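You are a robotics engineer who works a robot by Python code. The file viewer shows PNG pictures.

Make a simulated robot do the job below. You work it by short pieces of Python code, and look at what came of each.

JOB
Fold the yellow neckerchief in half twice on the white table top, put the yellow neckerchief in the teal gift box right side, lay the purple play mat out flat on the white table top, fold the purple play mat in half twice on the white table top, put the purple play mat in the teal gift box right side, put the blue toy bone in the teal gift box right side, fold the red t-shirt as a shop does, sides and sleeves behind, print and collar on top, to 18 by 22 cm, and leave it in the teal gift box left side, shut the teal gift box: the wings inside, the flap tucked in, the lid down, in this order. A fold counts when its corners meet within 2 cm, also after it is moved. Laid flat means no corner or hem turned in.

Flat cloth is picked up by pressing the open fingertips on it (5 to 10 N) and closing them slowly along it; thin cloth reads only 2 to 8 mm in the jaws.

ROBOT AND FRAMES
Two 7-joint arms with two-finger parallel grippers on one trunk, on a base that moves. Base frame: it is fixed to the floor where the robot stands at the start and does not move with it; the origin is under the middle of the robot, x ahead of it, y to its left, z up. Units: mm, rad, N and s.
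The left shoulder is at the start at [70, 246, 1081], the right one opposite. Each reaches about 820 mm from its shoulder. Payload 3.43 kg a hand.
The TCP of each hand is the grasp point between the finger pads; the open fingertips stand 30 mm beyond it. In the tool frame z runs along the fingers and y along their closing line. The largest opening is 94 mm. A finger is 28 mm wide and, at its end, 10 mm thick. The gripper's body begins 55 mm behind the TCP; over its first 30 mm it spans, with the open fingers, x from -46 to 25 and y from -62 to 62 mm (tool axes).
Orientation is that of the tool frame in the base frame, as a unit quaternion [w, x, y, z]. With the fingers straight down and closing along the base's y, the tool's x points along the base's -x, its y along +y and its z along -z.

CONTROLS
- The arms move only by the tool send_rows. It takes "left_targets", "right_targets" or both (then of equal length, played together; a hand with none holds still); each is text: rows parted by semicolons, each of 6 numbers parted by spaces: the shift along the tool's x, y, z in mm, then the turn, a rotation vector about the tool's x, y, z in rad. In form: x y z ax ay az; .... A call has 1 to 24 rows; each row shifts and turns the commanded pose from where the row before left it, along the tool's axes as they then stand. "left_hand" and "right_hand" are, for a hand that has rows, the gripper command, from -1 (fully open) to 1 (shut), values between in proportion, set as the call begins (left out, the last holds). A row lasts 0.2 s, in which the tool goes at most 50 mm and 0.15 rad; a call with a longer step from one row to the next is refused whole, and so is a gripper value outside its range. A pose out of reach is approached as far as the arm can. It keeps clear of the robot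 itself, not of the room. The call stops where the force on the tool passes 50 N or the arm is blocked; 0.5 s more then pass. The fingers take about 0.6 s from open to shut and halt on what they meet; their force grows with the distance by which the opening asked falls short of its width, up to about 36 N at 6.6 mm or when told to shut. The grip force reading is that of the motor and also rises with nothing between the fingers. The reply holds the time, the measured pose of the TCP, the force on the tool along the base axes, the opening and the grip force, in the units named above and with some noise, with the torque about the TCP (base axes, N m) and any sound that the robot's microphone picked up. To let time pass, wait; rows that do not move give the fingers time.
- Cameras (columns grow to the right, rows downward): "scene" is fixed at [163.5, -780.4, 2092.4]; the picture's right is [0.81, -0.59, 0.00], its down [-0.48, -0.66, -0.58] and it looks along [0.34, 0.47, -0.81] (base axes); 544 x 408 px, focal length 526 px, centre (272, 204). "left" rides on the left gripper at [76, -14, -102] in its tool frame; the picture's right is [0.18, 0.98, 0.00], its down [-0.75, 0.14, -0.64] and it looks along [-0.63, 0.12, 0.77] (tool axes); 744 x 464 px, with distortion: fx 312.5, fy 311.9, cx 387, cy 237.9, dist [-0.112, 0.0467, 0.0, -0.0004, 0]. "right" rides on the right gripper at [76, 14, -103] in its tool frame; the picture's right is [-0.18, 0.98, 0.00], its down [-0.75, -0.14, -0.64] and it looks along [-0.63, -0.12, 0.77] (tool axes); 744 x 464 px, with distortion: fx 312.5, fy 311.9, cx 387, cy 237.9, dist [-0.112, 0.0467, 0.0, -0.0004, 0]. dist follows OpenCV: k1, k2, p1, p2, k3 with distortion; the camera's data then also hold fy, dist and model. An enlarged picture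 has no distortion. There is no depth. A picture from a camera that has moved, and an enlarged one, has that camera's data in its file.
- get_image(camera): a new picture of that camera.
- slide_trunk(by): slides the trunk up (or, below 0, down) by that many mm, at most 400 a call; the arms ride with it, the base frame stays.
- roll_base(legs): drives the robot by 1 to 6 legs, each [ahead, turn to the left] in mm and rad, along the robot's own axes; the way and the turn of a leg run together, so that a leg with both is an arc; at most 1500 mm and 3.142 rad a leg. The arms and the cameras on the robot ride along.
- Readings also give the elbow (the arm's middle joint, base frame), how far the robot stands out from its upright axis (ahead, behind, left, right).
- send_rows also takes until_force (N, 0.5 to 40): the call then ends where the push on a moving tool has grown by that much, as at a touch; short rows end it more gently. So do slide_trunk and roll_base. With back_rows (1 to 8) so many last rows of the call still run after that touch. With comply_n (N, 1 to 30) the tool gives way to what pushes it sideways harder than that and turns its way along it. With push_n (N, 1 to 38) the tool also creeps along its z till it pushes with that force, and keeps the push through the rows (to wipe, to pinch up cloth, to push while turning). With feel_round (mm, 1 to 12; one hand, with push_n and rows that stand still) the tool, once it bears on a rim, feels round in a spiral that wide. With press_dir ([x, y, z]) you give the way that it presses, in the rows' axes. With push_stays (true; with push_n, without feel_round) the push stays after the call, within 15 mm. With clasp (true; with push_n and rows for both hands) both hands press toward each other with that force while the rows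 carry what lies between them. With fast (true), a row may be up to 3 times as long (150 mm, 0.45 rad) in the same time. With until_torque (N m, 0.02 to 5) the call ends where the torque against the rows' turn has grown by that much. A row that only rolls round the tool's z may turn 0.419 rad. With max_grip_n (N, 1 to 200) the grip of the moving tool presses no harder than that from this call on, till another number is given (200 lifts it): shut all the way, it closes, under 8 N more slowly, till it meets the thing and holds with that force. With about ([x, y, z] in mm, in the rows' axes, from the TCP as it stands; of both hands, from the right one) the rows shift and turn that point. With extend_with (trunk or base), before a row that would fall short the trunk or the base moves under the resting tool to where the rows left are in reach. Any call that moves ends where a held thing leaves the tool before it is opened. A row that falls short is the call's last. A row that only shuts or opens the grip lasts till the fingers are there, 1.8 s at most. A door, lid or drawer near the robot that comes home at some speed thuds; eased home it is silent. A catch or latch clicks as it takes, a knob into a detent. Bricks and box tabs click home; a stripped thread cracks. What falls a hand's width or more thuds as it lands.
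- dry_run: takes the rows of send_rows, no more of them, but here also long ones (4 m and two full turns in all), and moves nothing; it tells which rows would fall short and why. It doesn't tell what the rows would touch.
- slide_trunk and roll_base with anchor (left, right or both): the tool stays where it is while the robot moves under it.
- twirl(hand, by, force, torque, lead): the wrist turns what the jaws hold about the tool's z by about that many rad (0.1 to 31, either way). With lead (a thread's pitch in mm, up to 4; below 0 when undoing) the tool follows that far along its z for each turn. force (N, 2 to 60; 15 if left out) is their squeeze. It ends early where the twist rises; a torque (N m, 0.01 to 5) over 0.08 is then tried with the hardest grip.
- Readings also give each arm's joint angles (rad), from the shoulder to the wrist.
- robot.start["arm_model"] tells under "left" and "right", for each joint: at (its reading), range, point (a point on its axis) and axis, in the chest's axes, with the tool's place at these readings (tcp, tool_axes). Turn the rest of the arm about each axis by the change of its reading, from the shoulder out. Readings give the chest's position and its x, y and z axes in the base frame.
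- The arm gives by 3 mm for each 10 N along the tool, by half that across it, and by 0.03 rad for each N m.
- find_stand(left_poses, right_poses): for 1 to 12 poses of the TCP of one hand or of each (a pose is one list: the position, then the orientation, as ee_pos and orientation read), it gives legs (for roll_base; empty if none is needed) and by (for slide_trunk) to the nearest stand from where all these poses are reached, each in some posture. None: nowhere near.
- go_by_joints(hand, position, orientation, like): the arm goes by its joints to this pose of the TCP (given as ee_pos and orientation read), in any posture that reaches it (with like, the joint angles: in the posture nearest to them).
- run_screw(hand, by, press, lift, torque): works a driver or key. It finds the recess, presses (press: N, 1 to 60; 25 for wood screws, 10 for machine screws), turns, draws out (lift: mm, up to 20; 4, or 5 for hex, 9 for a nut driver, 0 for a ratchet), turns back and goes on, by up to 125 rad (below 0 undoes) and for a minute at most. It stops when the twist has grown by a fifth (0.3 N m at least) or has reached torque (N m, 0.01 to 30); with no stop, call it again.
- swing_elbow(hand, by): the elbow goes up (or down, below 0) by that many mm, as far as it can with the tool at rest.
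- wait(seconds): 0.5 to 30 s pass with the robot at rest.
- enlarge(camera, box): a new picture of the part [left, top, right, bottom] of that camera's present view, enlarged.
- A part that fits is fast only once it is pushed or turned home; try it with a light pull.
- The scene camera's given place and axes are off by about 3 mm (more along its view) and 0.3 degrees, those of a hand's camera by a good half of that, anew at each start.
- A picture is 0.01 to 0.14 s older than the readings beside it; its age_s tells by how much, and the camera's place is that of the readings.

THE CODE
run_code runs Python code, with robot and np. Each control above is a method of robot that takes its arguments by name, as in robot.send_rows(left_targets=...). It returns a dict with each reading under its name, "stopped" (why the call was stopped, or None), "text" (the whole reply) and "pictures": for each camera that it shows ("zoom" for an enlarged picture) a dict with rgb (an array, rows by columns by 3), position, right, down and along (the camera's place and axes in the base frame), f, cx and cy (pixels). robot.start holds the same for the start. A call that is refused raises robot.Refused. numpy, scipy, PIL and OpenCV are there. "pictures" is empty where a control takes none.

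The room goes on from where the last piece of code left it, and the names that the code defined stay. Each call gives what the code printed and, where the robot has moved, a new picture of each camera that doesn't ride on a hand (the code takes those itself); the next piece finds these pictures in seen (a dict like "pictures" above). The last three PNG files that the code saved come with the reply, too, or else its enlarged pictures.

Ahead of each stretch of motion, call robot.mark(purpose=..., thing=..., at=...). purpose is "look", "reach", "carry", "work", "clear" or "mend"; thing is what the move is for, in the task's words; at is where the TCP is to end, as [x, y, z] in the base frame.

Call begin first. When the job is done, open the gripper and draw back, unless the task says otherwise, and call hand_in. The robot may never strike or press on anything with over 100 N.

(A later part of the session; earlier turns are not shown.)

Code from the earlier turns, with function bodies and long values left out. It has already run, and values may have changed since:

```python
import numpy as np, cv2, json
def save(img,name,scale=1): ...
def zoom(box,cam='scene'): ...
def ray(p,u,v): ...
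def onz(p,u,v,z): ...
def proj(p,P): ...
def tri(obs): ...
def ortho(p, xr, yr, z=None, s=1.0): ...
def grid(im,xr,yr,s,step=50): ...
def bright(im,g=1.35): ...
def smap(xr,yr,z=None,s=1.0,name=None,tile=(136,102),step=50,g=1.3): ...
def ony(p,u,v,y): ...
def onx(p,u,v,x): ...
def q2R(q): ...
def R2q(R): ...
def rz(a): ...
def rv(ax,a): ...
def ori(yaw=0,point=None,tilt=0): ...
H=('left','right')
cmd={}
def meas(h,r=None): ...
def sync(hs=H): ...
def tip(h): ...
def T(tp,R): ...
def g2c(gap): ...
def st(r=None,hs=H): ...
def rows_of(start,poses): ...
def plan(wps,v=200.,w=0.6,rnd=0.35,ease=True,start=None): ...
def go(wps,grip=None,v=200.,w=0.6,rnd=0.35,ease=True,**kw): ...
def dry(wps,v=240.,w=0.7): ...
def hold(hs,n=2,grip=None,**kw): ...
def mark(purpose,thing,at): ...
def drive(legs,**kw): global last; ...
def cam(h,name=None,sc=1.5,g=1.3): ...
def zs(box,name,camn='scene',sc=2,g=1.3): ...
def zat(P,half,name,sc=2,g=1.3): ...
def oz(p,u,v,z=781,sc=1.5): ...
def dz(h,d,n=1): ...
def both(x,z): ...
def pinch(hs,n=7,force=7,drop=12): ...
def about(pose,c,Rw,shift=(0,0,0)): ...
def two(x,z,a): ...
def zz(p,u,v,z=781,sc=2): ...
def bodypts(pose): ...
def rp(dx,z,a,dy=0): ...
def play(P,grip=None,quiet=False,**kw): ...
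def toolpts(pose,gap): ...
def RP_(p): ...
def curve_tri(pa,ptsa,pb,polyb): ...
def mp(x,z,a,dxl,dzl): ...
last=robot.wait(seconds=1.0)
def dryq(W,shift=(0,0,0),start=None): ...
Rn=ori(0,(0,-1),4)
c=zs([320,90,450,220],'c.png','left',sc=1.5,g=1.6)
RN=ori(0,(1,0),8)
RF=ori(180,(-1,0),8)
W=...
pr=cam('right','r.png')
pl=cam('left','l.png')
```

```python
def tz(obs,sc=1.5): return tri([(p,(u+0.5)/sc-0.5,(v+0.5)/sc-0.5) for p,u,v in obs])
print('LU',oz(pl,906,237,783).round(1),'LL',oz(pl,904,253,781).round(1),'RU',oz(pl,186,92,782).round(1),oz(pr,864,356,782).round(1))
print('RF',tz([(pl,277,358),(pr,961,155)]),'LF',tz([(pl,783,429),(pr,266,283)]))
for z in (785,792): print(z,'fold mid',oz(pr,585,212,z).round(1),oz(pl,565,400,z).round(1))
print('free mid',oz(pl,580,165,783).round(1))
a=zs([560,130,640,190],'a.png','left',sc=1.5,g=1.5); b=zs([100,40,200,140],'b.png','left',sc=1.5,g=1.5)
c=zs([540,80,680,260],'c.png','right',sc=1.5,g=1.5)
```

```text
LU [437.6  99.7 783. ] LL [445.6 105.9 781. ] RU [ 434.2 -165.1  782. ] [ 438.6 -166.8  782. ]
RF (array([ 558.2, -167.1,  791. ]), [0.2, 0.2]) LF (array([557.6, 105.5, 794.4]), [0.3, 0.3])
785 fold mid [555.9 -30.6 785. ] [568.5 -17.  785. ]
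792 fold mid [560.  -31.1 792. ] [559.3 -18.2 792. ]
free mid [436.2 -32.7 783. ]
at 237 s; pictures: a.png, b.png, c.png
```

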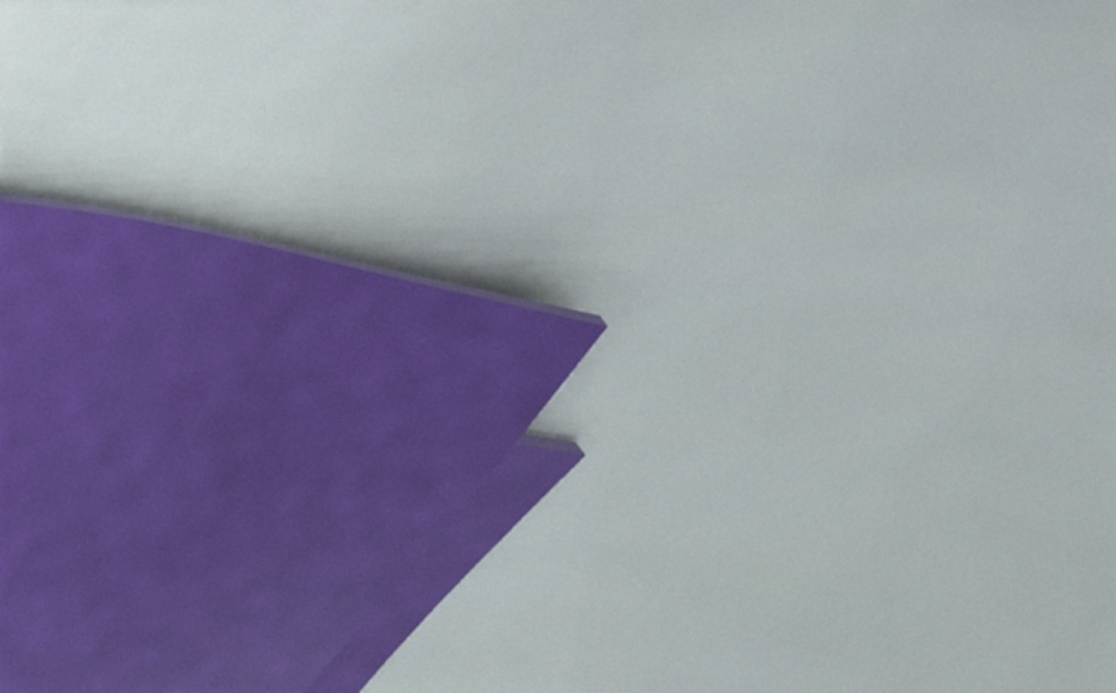

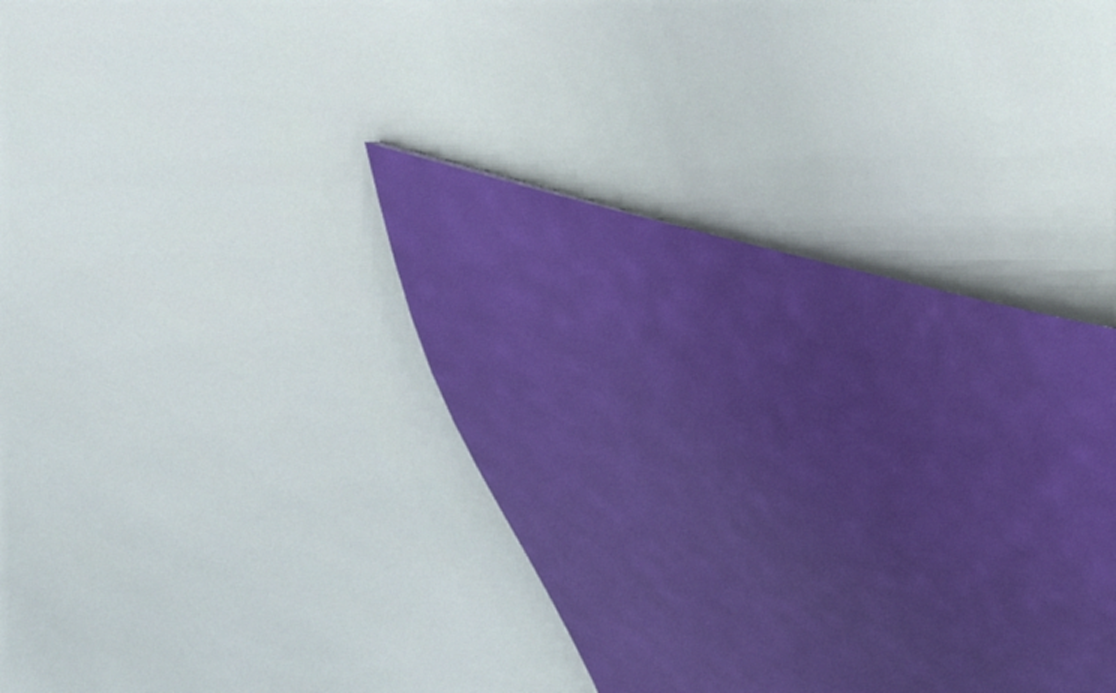

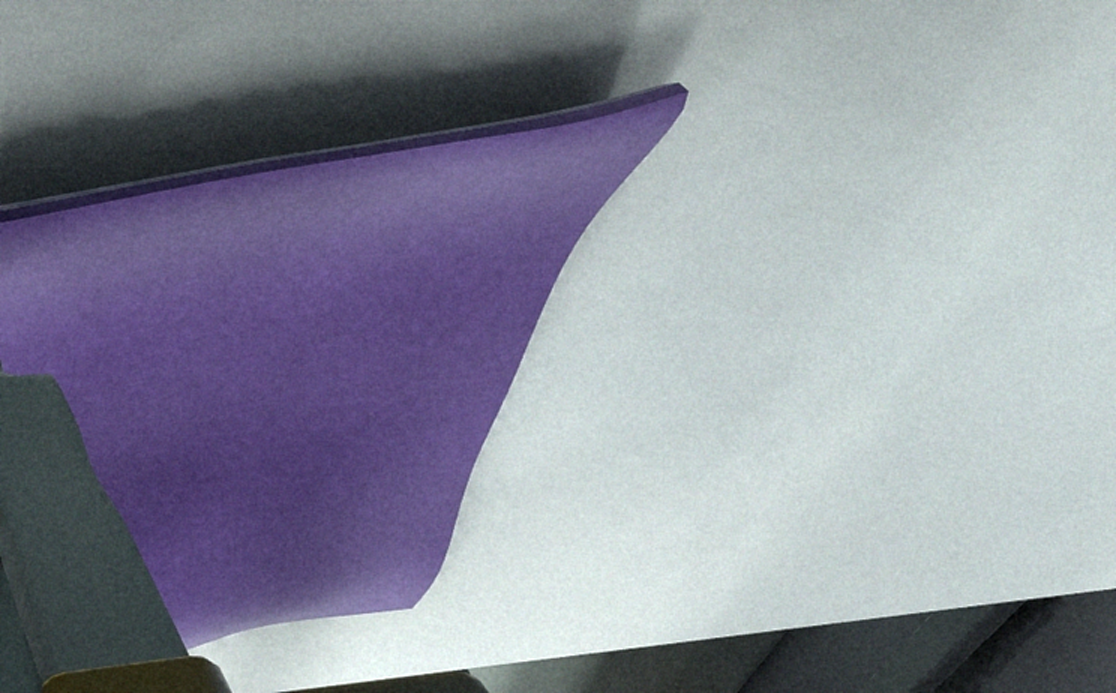

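```python
for h,p,uvs in (('right',pr,((501,249),(652,221))),('left',pl,((505,223),(661,253)))):
    P,R=meas(h); zt=(P+R@np.array([14,0,30.]))[2]
    q=[oz(p,u,v,zt) for u,v in uvs]; print(h,[x.round(1) for x in q],'mid',np.mean(q,0).round(1),'true',(P+R@np.array([14,0,30.])).round(1))
for d,t in ((84,6),(84,7),(82,7),(80,8)):
    RN=ori(0,(1,0),t); RF=ori(180,(-1,0),t)
    W={'left':[T((462,-30,783),RN),T((462,-60,905),RN),T((462,-100,905),RN),T((462,40,789),RN)],'right':[T((462+d,-33,783),RF),T((462+d,-60,905),RF),T((462+d,-100,905),RF),T((462+d,40,789),RF)]}
    print(d,t,dryq(W))
```

```text
right [array([570.4,  -5.2, 822.6]), array([571. , -52.7, 822.6])] mid [570.7 -29.  822.6] true [569.8 -27.8 822.6]
left [array([441.9, -53.6, 818.5]), array([443.2,  -4.9, 818.5])] mid [442.5 -29.2 818.5] true [443.2 -27.4 818.5]
84 6 every row is in reach
84 7 every row is in reach
82 7 every row is in reach
80 8 every row is in reach
at 237 s; pictures: scene
```

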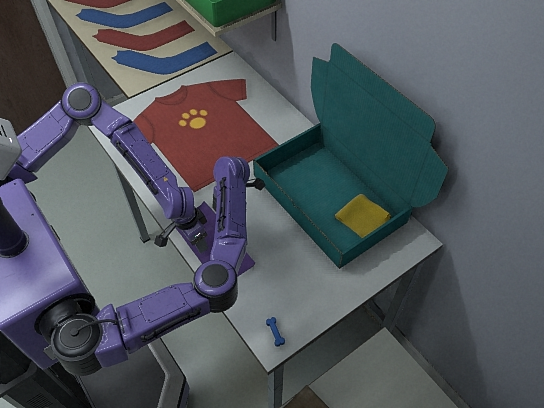

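```python
RN=ori(0,(1,0),8); RF=ori(180,(-1,0),8)
sync()
mark('reach','purple play mat',(457,-30,814))
go({'left':[T((461.5,-30,793),RN)],'right':[T((542.3,-32.3,793),RF)]},grip={'left':48,'right':48},v=70)
mark('work','purple play mat',(457,-30,814))
pinch(H,n=7,force=9,drop=13); sync()
pr=cam('right','r.png'); pl=cam('left','l.png')
```

```text
t 238.0 stopped None base [21.0, 0.2, -0.001]
  left tip [462.1 -29.8 792.5] z [0.14, 0.0, -0.99] F [-1.3, 0.5, 0.9] gap 49.0 gf 0.1 dcmd [-0.7 -0.1  0.5] elb [366.0, 262.0, 1162.0]
  right tip [543.2 -32.5 793.4] z [-0.14, 0.0, -0.99] F [1.3, -0.3, 0.6] gap 48.2 gf 0.1 dcmd [-0.9  0.3 -0.4] elb [371.0, -298.0, 1049.0]
touch [array([462.3, -30.2, 784.6]), array([543.2, -32.3, 783.7])] True
t 243.2 stopped None base [21.0, 0.2, -0.001]
  left tip [462.1 -29.7 784.3] z [0.14, 0.0, -0.99] F [-0.6, 1.6, 9.3] gap 9.4 gf 28.4 dcmd [0. 0. 0.] elb [368.0, 259.0, 1160.0]
  right tip [541.8 -31.8 784. ] z [-0.14, -0.0, -0.99] F [1.4, 0.8, 9.2] gap 6.2 gf 27.2 dcmd [0. 0. 0.] elb [370.0, -296.0, 1042.0]
at 243 s; pictures: scene, r.png, l.png
```

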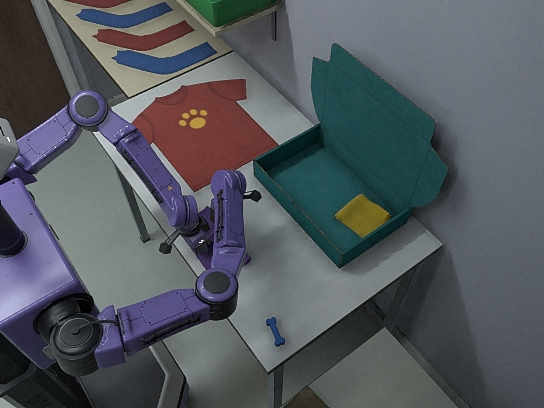

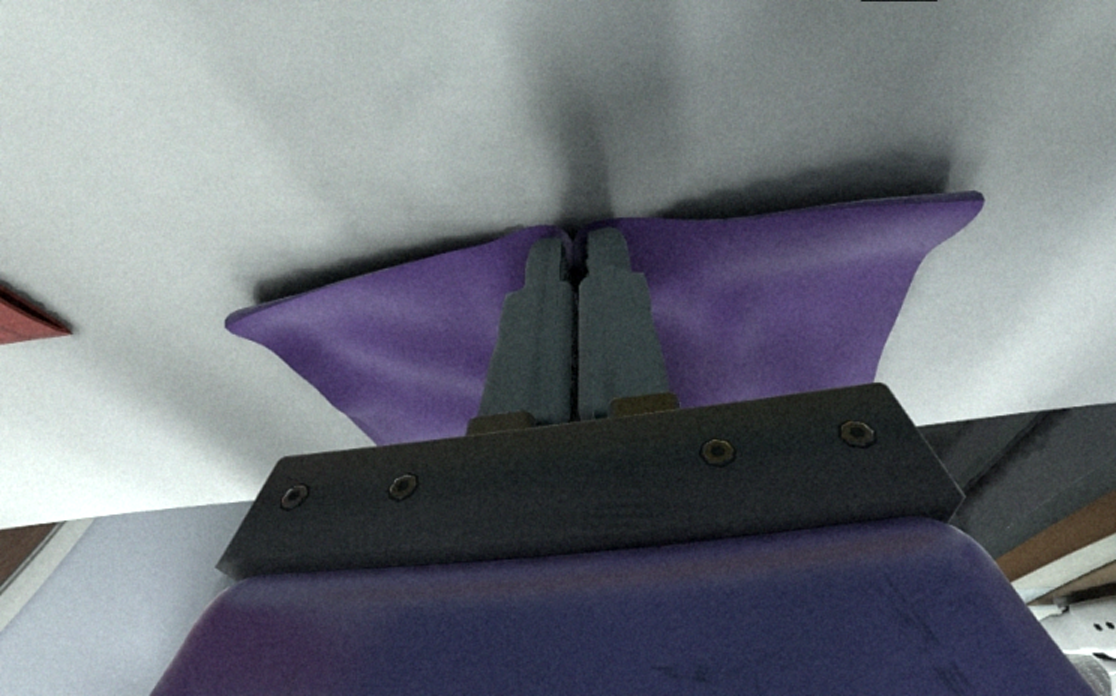

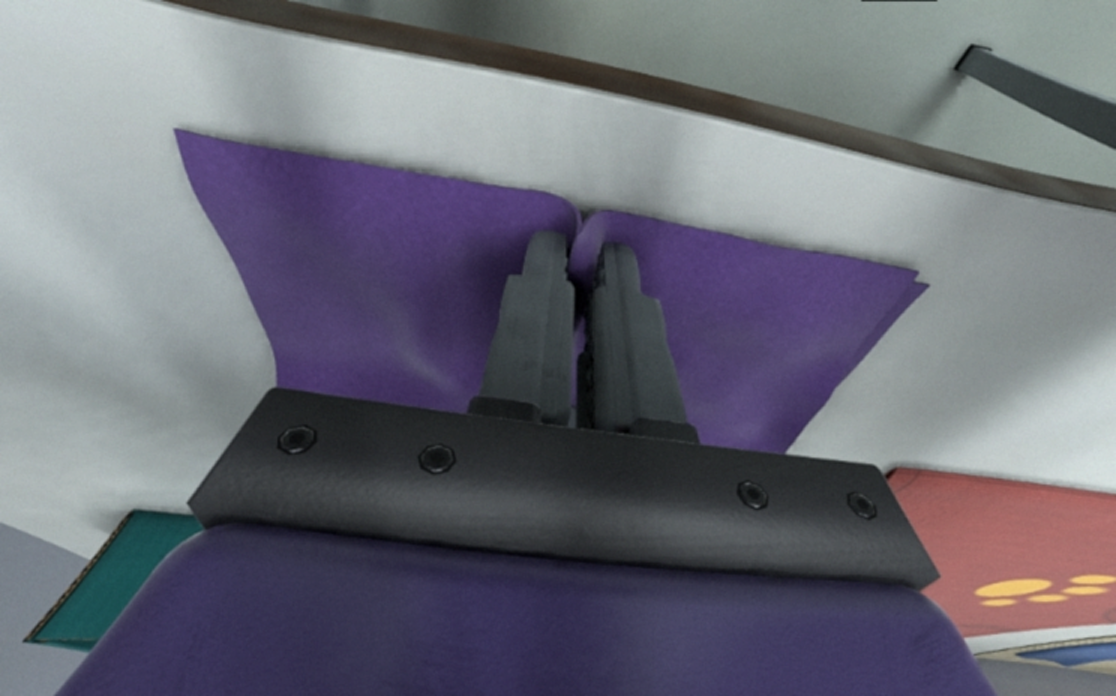

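```python
print('LU',oz(pl,919,271,783).round(1),'LL',oz(pl,930,285,781).round(1),'RU',oz(pl,174,128,782).round(1))
print('LF',oz(pr,225,323,794).round(1),'RF',oz(pr,984,200,792).round(1))
a=zs([340,110,440,200],'a.png','left',sc=1.5,g=1.6); b=zs([335,120,435,210],'b.png','right',sc=1.5,g=1.8)
```

```text
LU [435.6  77.5 783. ] LL [441.   87.5 781. ] RU [ 433.8 -147.   782. ]
LF [555.9  86.9 794. ] RF [ 553.6 -150.9  792. ]
at 243 s; pictures: a.png, b.png
```

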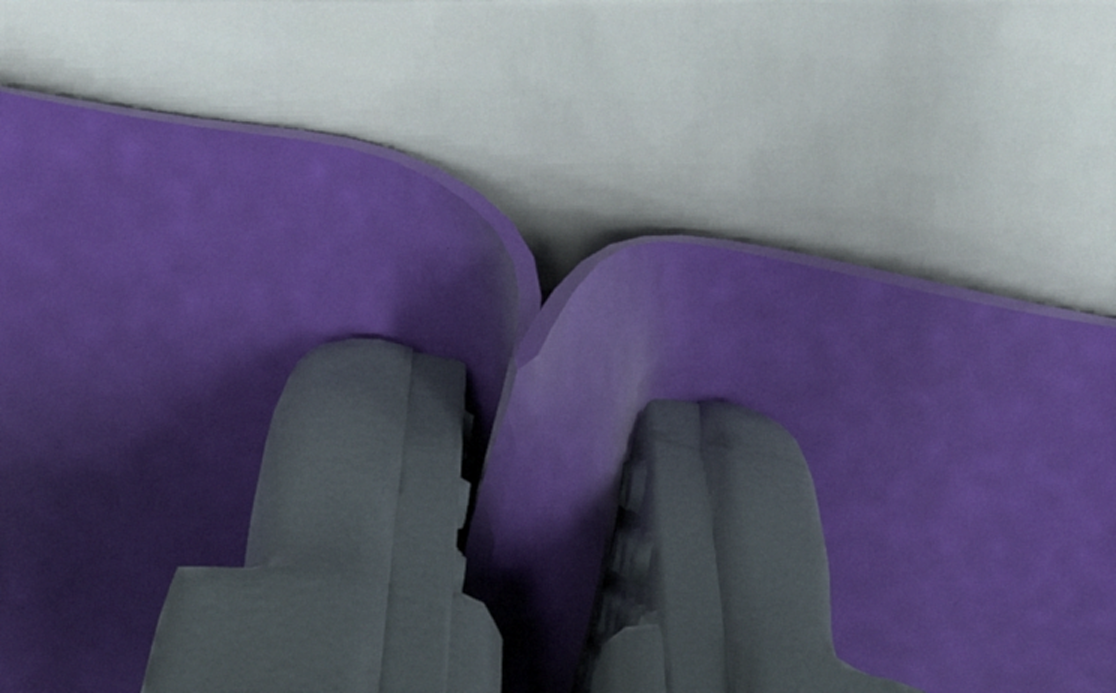

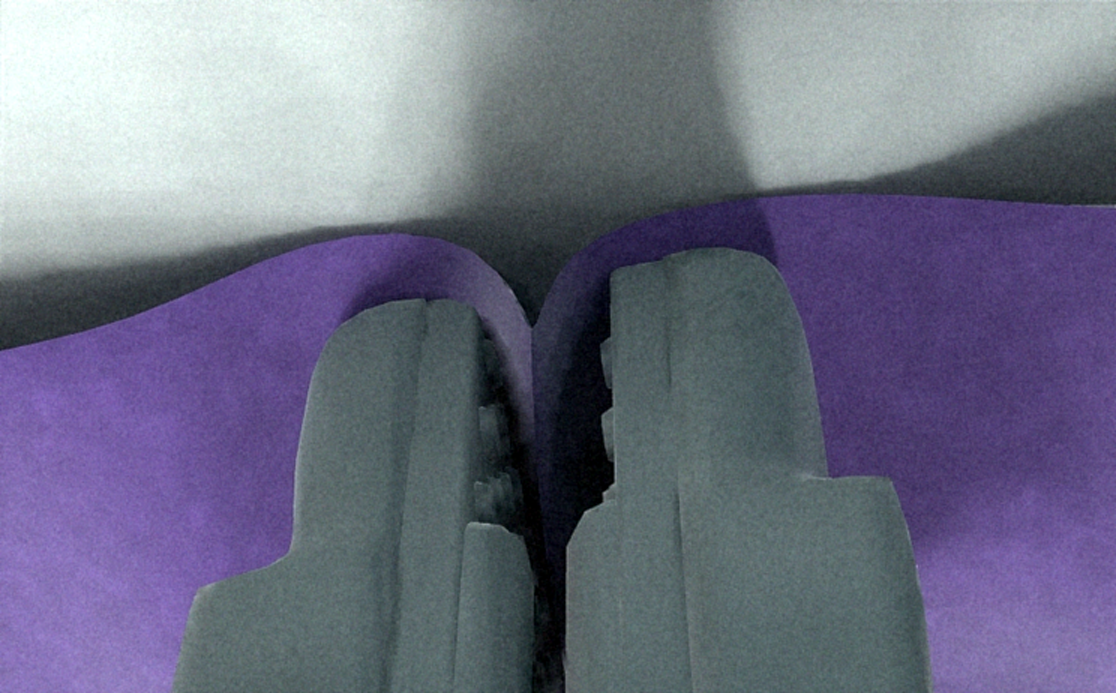

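```python
L0,R0=cmd['left'],cmd['right']
def both(d): return {'left':[(L0[0]+np.array(x,float),L0[1]) for x in d],'right':[(R0[0]+np.array(x,float),R0[1]) for x in d]}
up=[(0,0,50),(0,-8,128),(0,-45,136),(0,-92,134)]
lay=[(0,-70,117),(0,-12,62),(0,40,12),(0,66,7)]
print(dryq(both(up+lay)))
mark('work','purple play mat',L0[0]+np.array(up[-1]))
go(both(up),v=[70,90,90,90])
pr=cam('right','r.png'); pl=cam('left','l.png')
a=zs([320,40,460,190],'a.png','left',sc=1.5,g=1.6)
```

```text
every row is in reach
t 246.5 stopped None base [21.0, 0.2, -0.001]
  left tip [ 463.1 -121.5  915.2] z [0.14, -0.0, -0.99] F [-0.2, 0.8, 1.3] gap 9.1 gf 27.4 dcmd [-1.1 -0.3  3.1] elb [343.0, 193.0, 1210.0]
  right tip [ 541.8 -124.8  913.2] z [-0.14, -0.0, -0.99] F [1.0, 0.1, -0.2] gap 3.6 gf 35.5 dcmd [-0.1  1.   4.8] elb [347.0, -372.0, 1112.0]
at 247 s; pictures: scene, r.png, l.png, a.png
```

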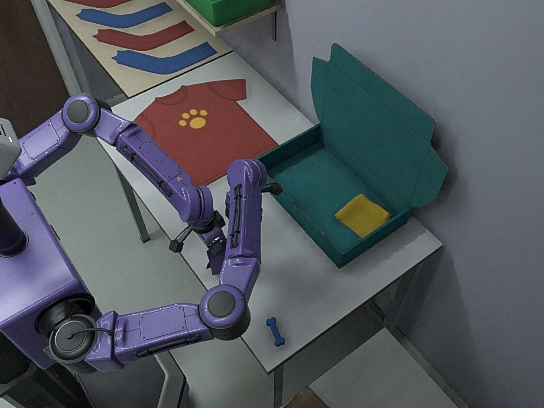

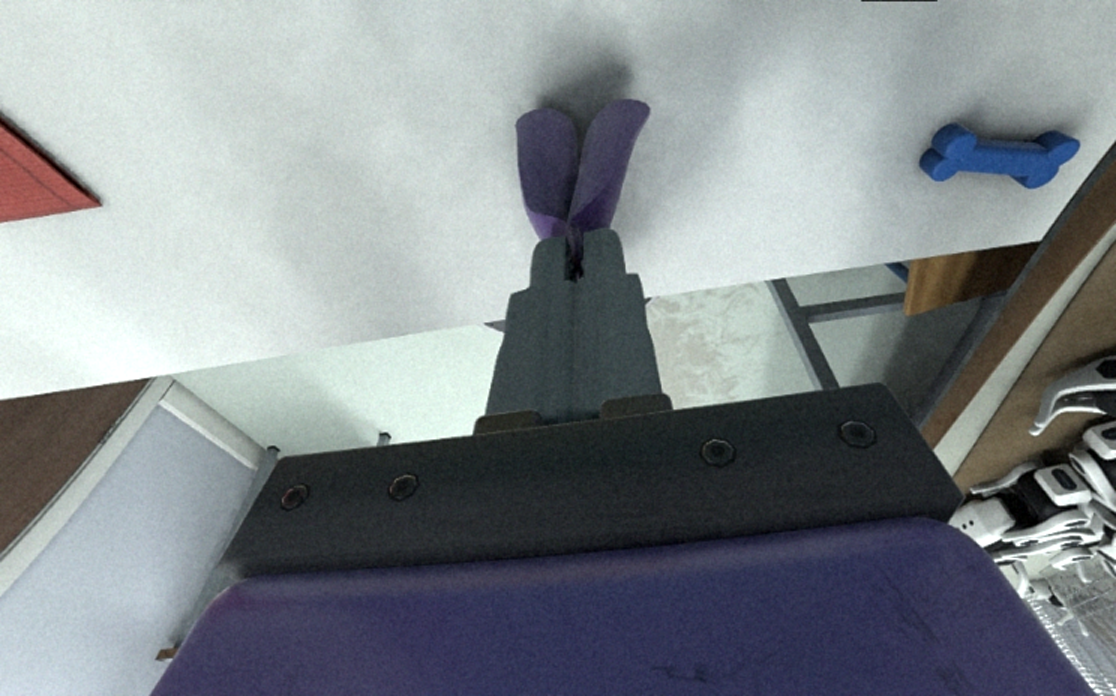

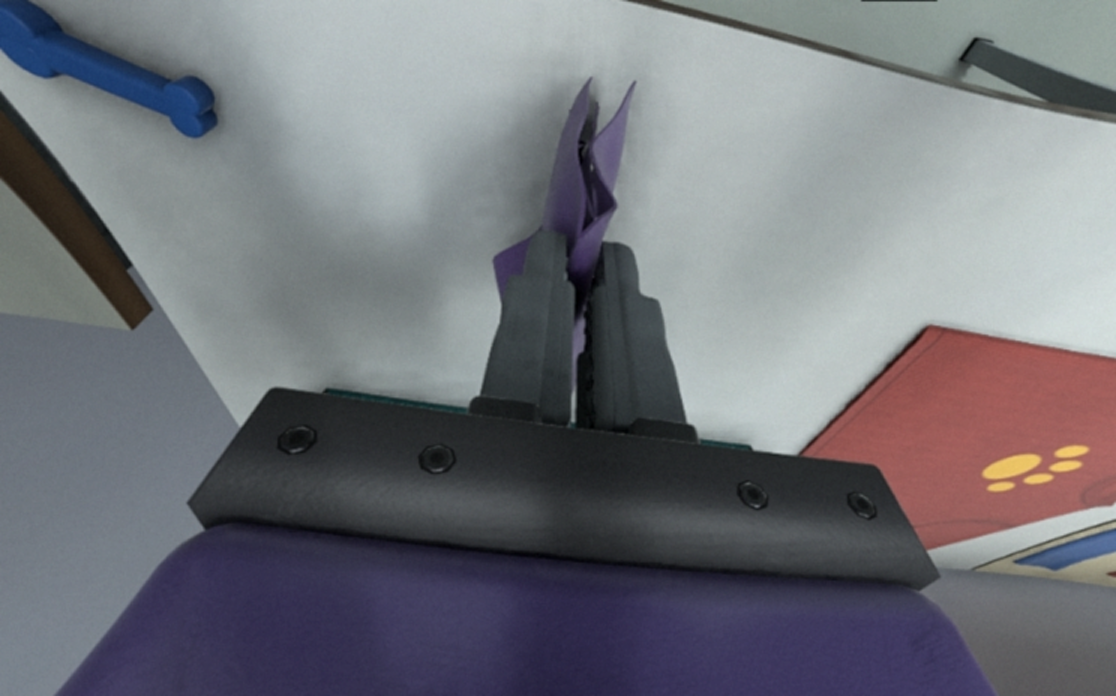

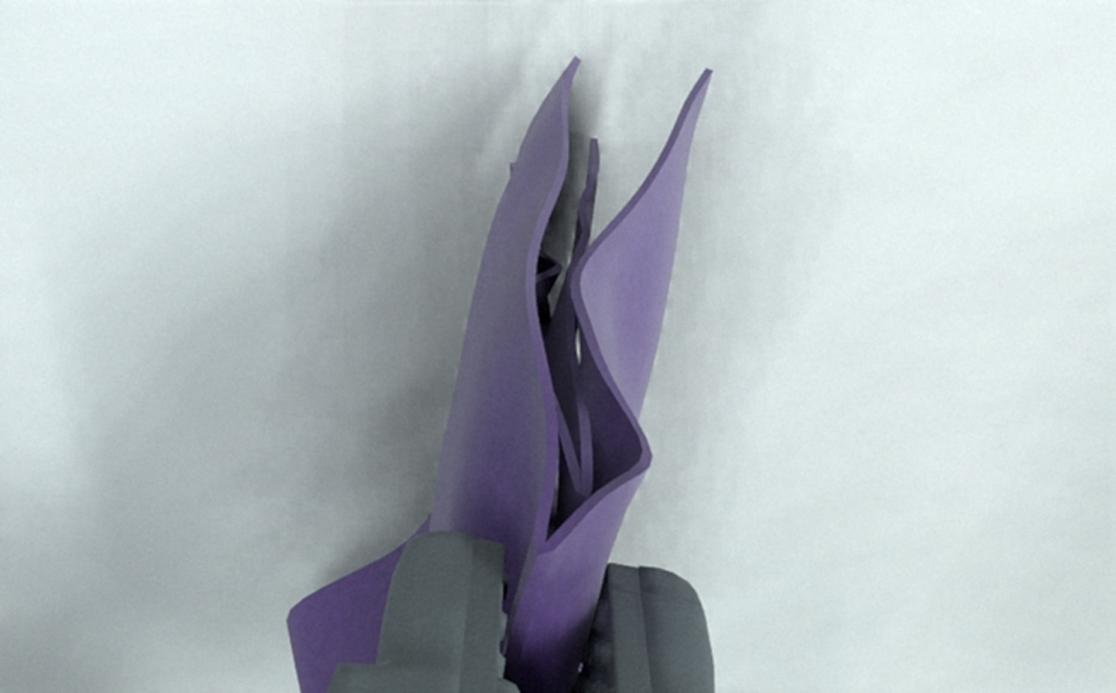

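```python
print('RU',oz(a,577,57,799).round(1),'LU',oz(a,711,69,806).round(1),'LL',oz(a,594,139,797).round(1),'RL',[oz(a,513,164,z).round(1) for z in (797,805,812)])
b=zs([365,45,425,115],'b.png','left',sc=1.5,g=2.2)
c=zat((480,-125,830),24,'c.png',sc=2,g=1.7)
```

```text
RU [ 435.2 -124.9  799. ] LU [ 431.  -105.2  806. ] LL [ 446.7 -119.8  797. ] RL [array([ 452.9, -132. ,  797. ]), array([ 450.1, -132.1,  805. ]), array([ 447.6, -132.2,  812. ])]
at 247 s; pictures: b.png, c.png
```

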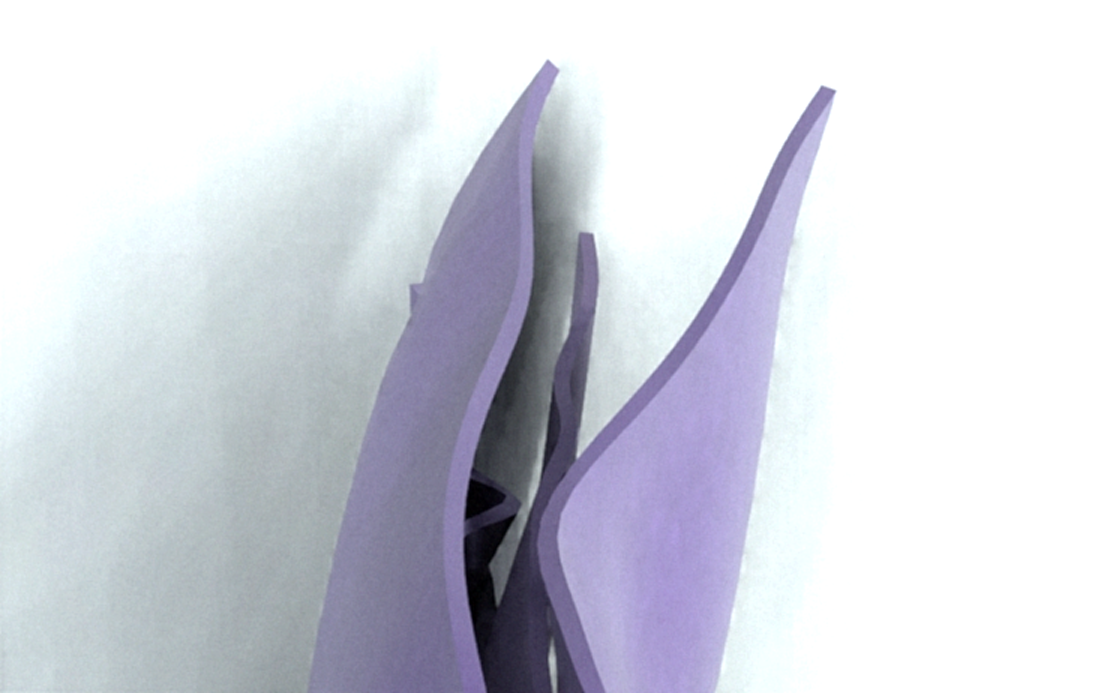

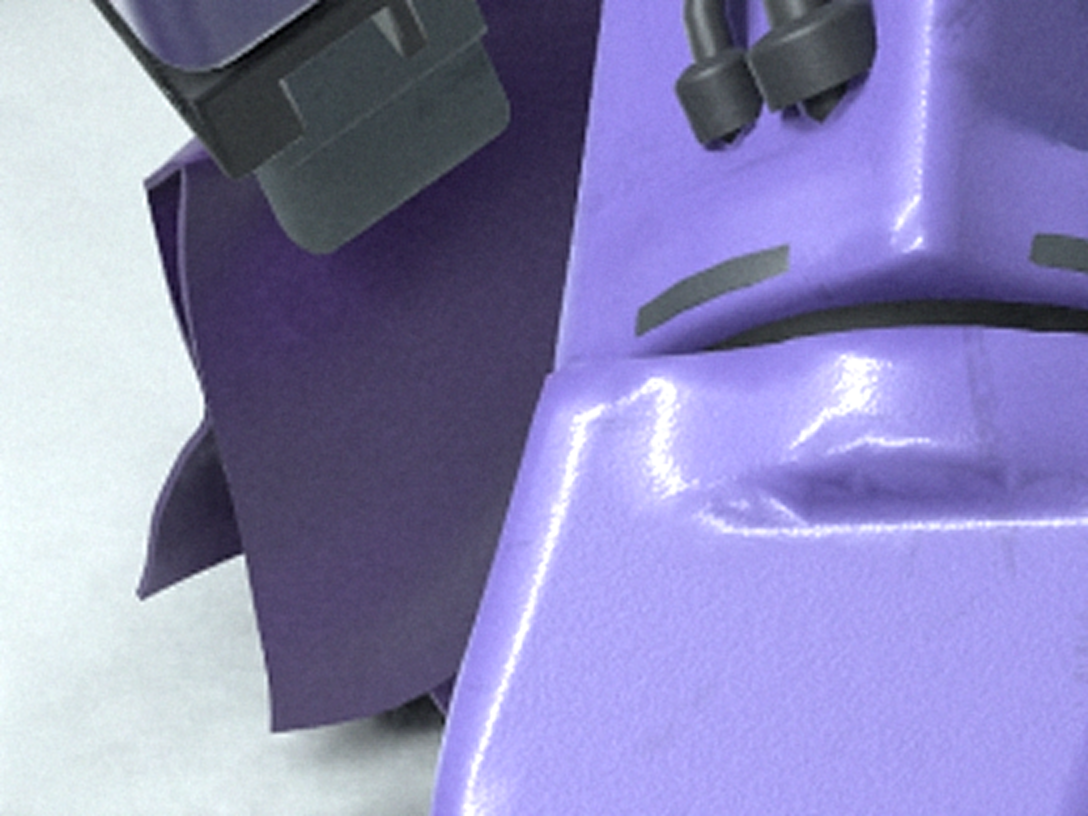

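```python
def t2(o): return tri([(p,(u+0.5)/s-0.5,(v+0.5)/s-0.5) for p,u,v,s in o])
print('RU',t2([(a,577,57,1.5),(c,273,732,2)]))
print('LU',t2([(a,711,69,1.5),(c,138,599,2)]))
print('RL?',t2([(a,513,164,1.5),(c,447,714,2)]))
for z in (797,805,812):
    P=oz(a,513,164,z); print(z,(proj(c,P)+0.5)*2)
P=oz(a,594,139,797); print('LL',(proj(c,P)+0.5)*2)
```

```text
RU (array([ 435.4, -124.8,  798.7]), [0.1, 0.1])
LU (array([ 429.5, -105.9,  811. ]), [0.2, 0.2])
RL? (array([ 455.2, -131.8,  791.5]), [0.4, 0.4])
797 [426.2 706. ]
805 [401.8 687.5]
812 [380.3 671.2]
LL [329.7 660.9]
at 247 s; pictures: none, as the robot has not moved
```

```python
sync()
L1,R1=cmd['left'],cmd['right']
def bothy(path): return {'left':[T((462.5,y,z+1.0),RN) for y,z in path],'right':[T((542.3,y-2.5,z),RF) for y,z in path]}
path=[(-60,920),(42,920)]
lay=[(20,903),(-36,849),(-88,798),(-114,793)]
print(dryq(bothy(path+lay)))
mark('work','purple play mat',(458,-114,823))
go(bothy(path),v=130)
go(bothy(lay),v=[70,75,70,50])
pr=cam('right','r.png'); pl=cam('left','l.png')
```

```text
every row is in reach
t 249.4 stopped None base [21.0, 0.2, -0.001]
  left tip [462.2  42.  920.5] z [0.14, -0.0, -0.99] F [-0.2, 0.2, 0.6] gap 9.1 gf 26.7 dcmd [ 0.2 -0.   0.5] elb [321.0, 347.0, 1223.0]
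  right tip [542.   39.7 920.3] z [-0.14, 0.0, -0.99] F [0.9, -0.7, -0.6] gap 3.6 gf 35.6 dcmd [ 0.4 -0.1 -0.3] elb [375.0, -232.0, 1116.0]
t 253.4 stopped None base [21.0, 0.2, -0.001]
  left tip [ 462.1 -113.9  793.7] z [0.14, -0.0, -0.99] F [1.1, -0.2, 0.6] gap 9.1 gf 27.3 dcmd [ 0.3 -0.1  0.3] elb [365.0, 186.0, 1146.0]
  right tip [ 542.7 -116.1  793.1] z [-0.14, 0.0, -0.99] F [-0.7, 0.1, 0.3] gap 3.6 gf 36.0 dcmd [-0.3 -0.3 -0.1] elb [350.0, -365.0, 1049.0]
at 253 s; pictures: scene, r.png, l.png
```

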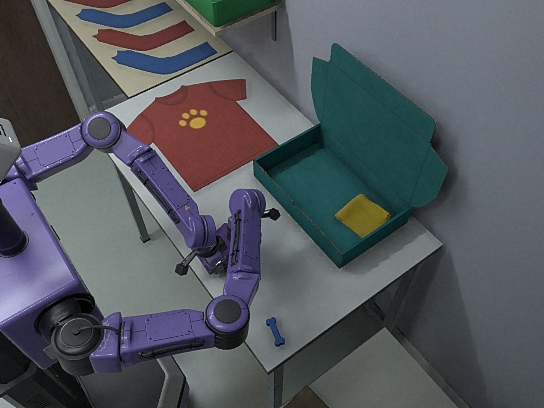

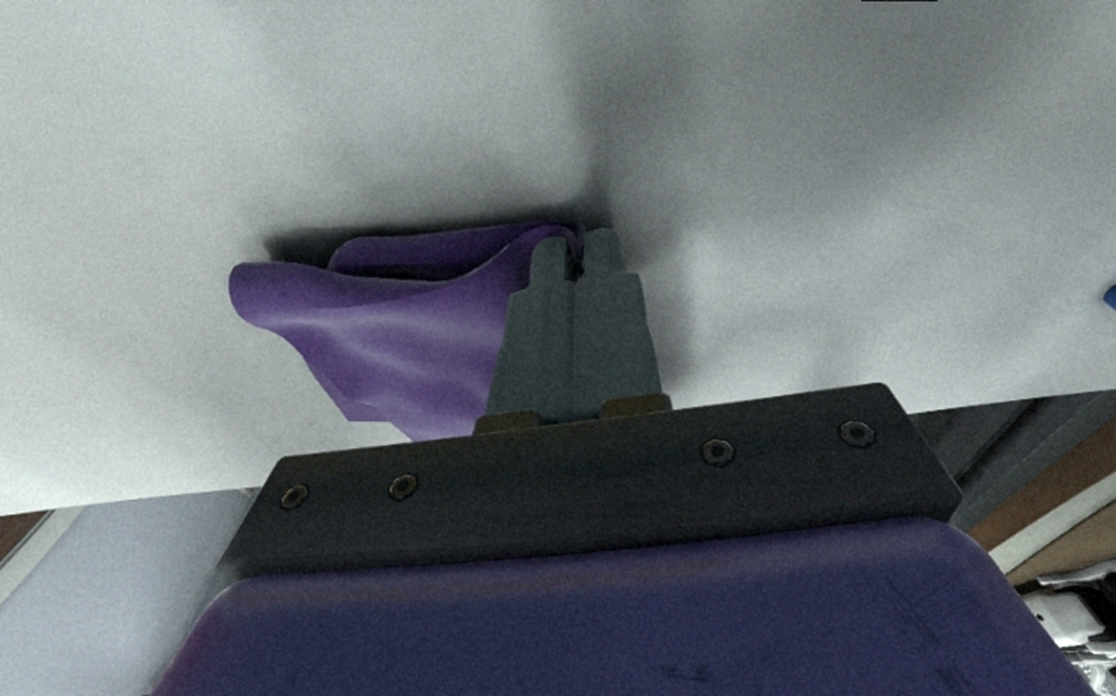

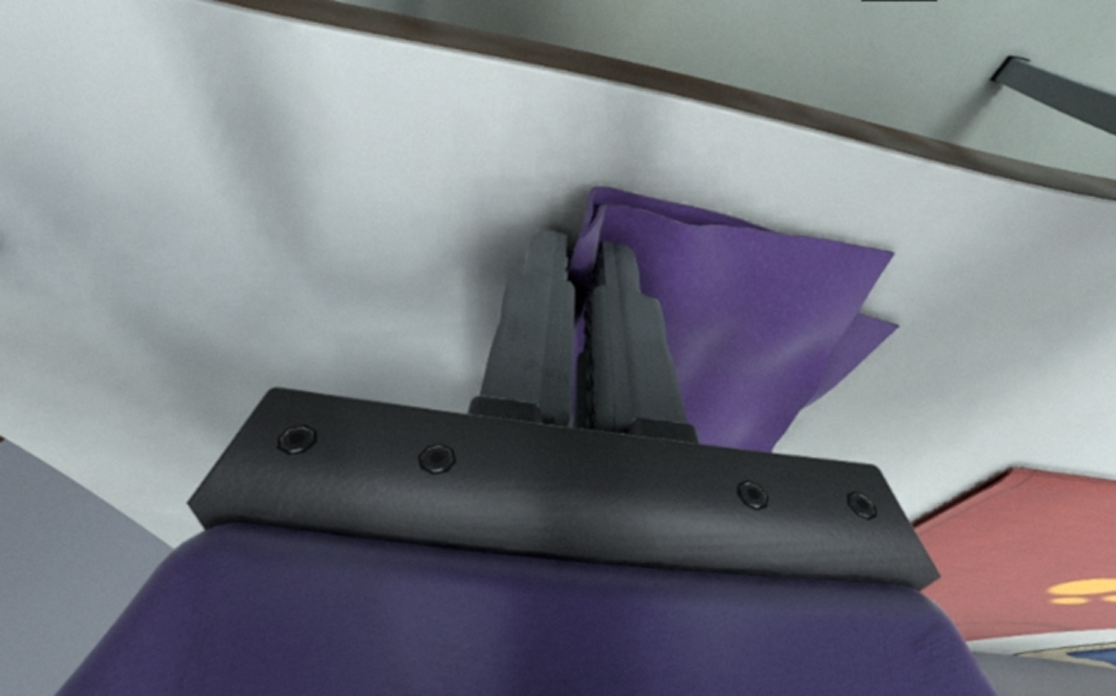

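```python
print('LU',t2([(pl,894,252,1.5),(pr,391,422,1.5)]),'X',t2([(pl,899,325,1.5),(pr,349,421,1.5)]))
print(oz(pl,894,252,786).round(1),oz(pl,899,325,783).round(1))
print('LF',oz(pr,231,290,800).round(1),'RF',oz(pr,332,255,785).round(1))
a=zs([380,100,620,310],'a.png','left',sc=1.5,g=1.7); b=zs([140,130,380,310],'b.png','right',sc=1.5,g=1.9)
c=zat((480,-50,785),26,'c.png',sc=2,g=1.7)
```

```text
LU (array([445.4,   6.8, 766.4]), [2.2, 2.2]) X (array([467.6,  16.8, 780.7]), [0.3, 0.3])
[434.5 -13.7 786. ] [465.7  13.8 783. ]
LF [566.9  -5.9 800. ] RF [563.2 -35.1 785. ]
at 253 s; pictures: a.png, b.png, c.png
```

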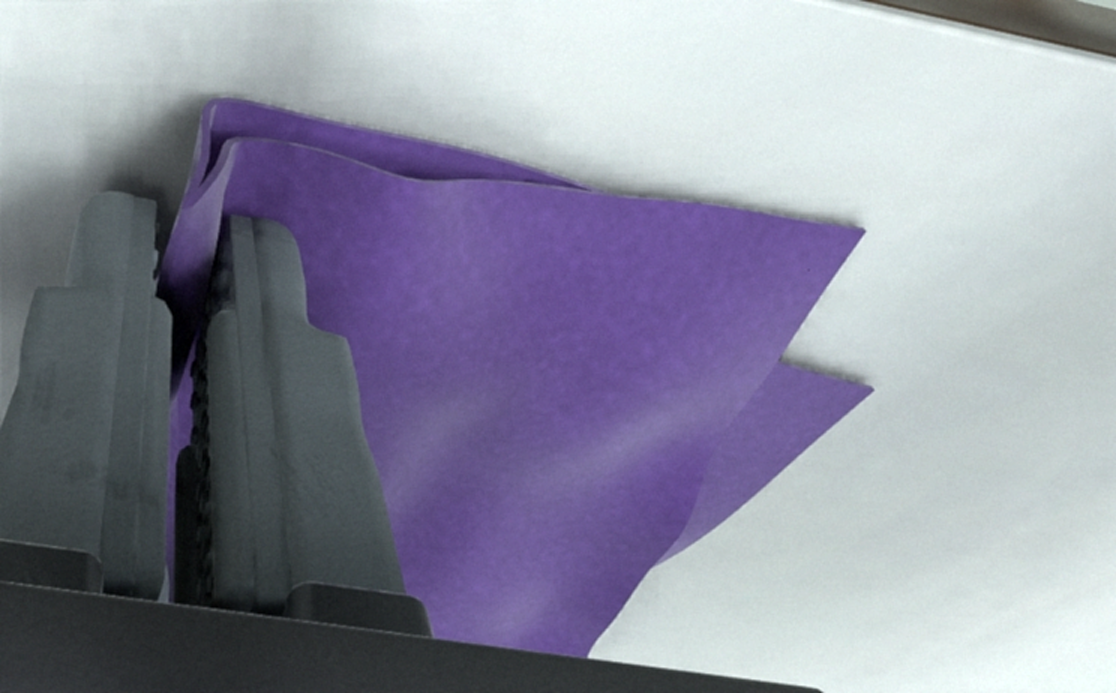

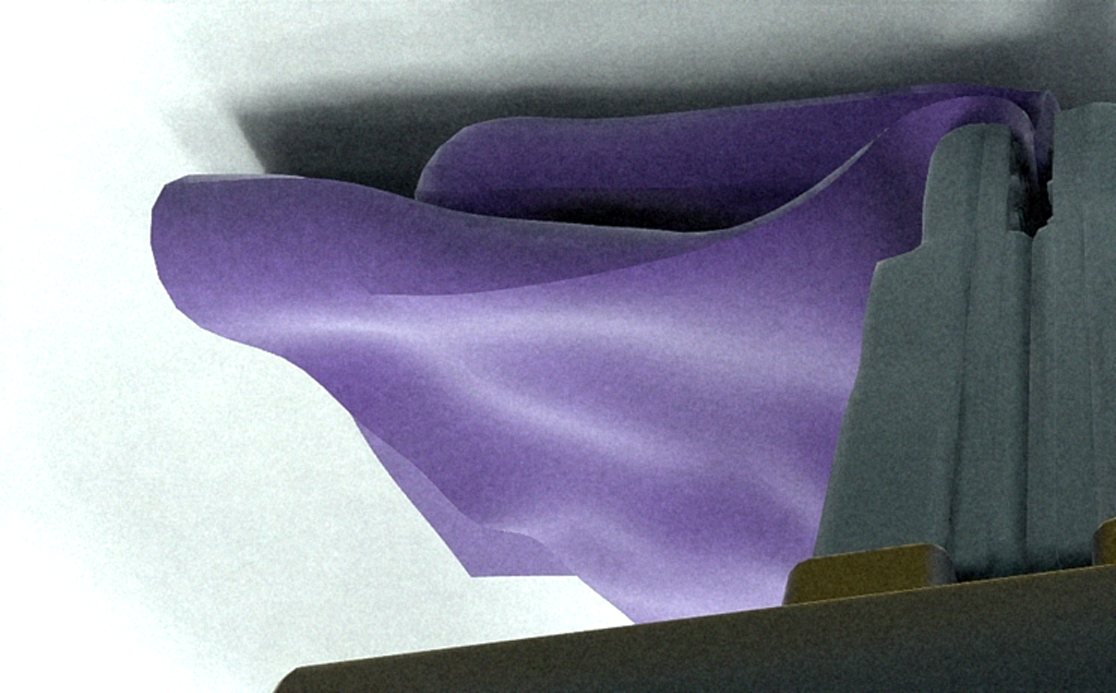

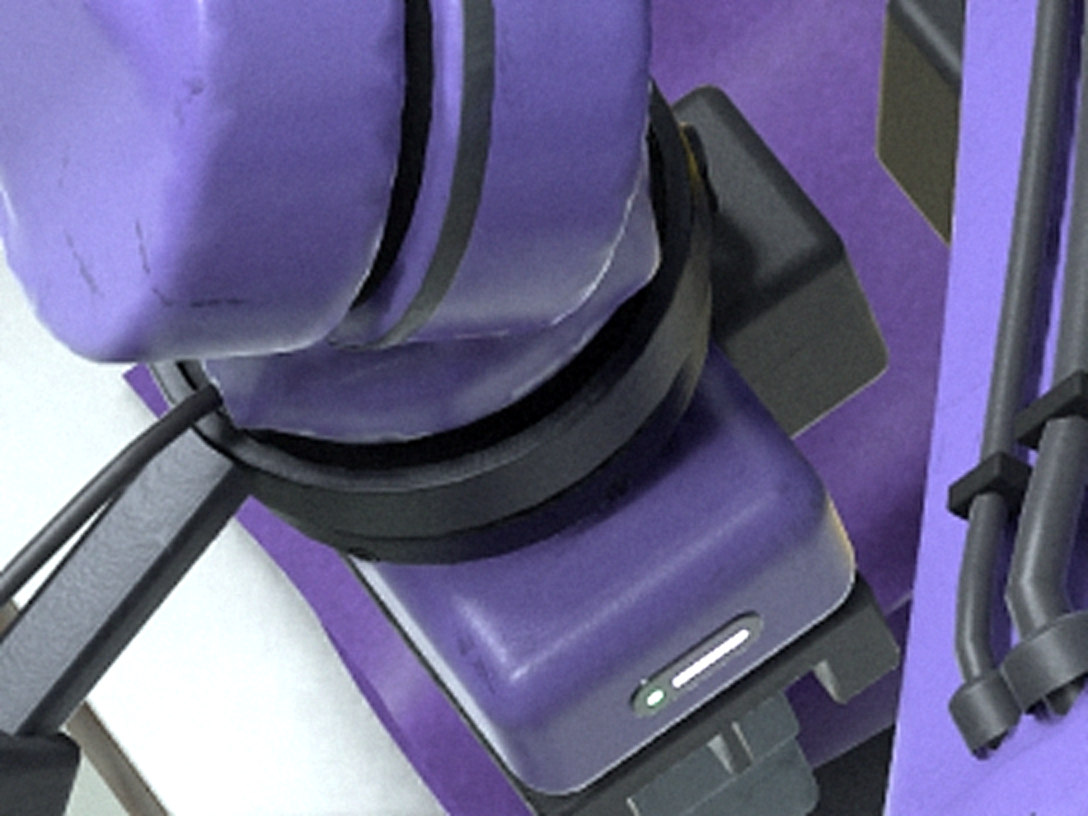

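```python
path=[(-95,835),(-45,900),(20,960),(60,972)]
print(dryq(bothy(path)))
mark('mend','purple play mat',(458,60,1002))
go(bothy(path),v=[80,100,110,100])
pr=cam('right','r.png'); 
a=zs([320,20,460,190],'a.png','left',sc=1.5,g=1.7)
c=zat((490,60,900),34,'c.png',sc=2,g=1.7)
```

```text
every row is in reach
t 256.9 stopped None base [21.0, 0.2, -0.001]
  left tip [461.8  59.9 972.7] z [0.14, -0.0, -0.99] F [-0.2, 0.2, 0.1] gap 9.1 gf 27.0 dcmd [0.6 0.1 0.3] elb [303.0, 366.0, 1236.0]
  right tip [541.9  57.8 972. ] z [-0.14, 0.0, -0.99] F [0.7, -0.5, -0.1] gap 3.6 gf 36.1 dcmd [ 0.5 -0.2  0. ] elb [367.0, -206.0, 1146.0]
at 257 s; pictures: scene, r.png, a.png, c.png
```

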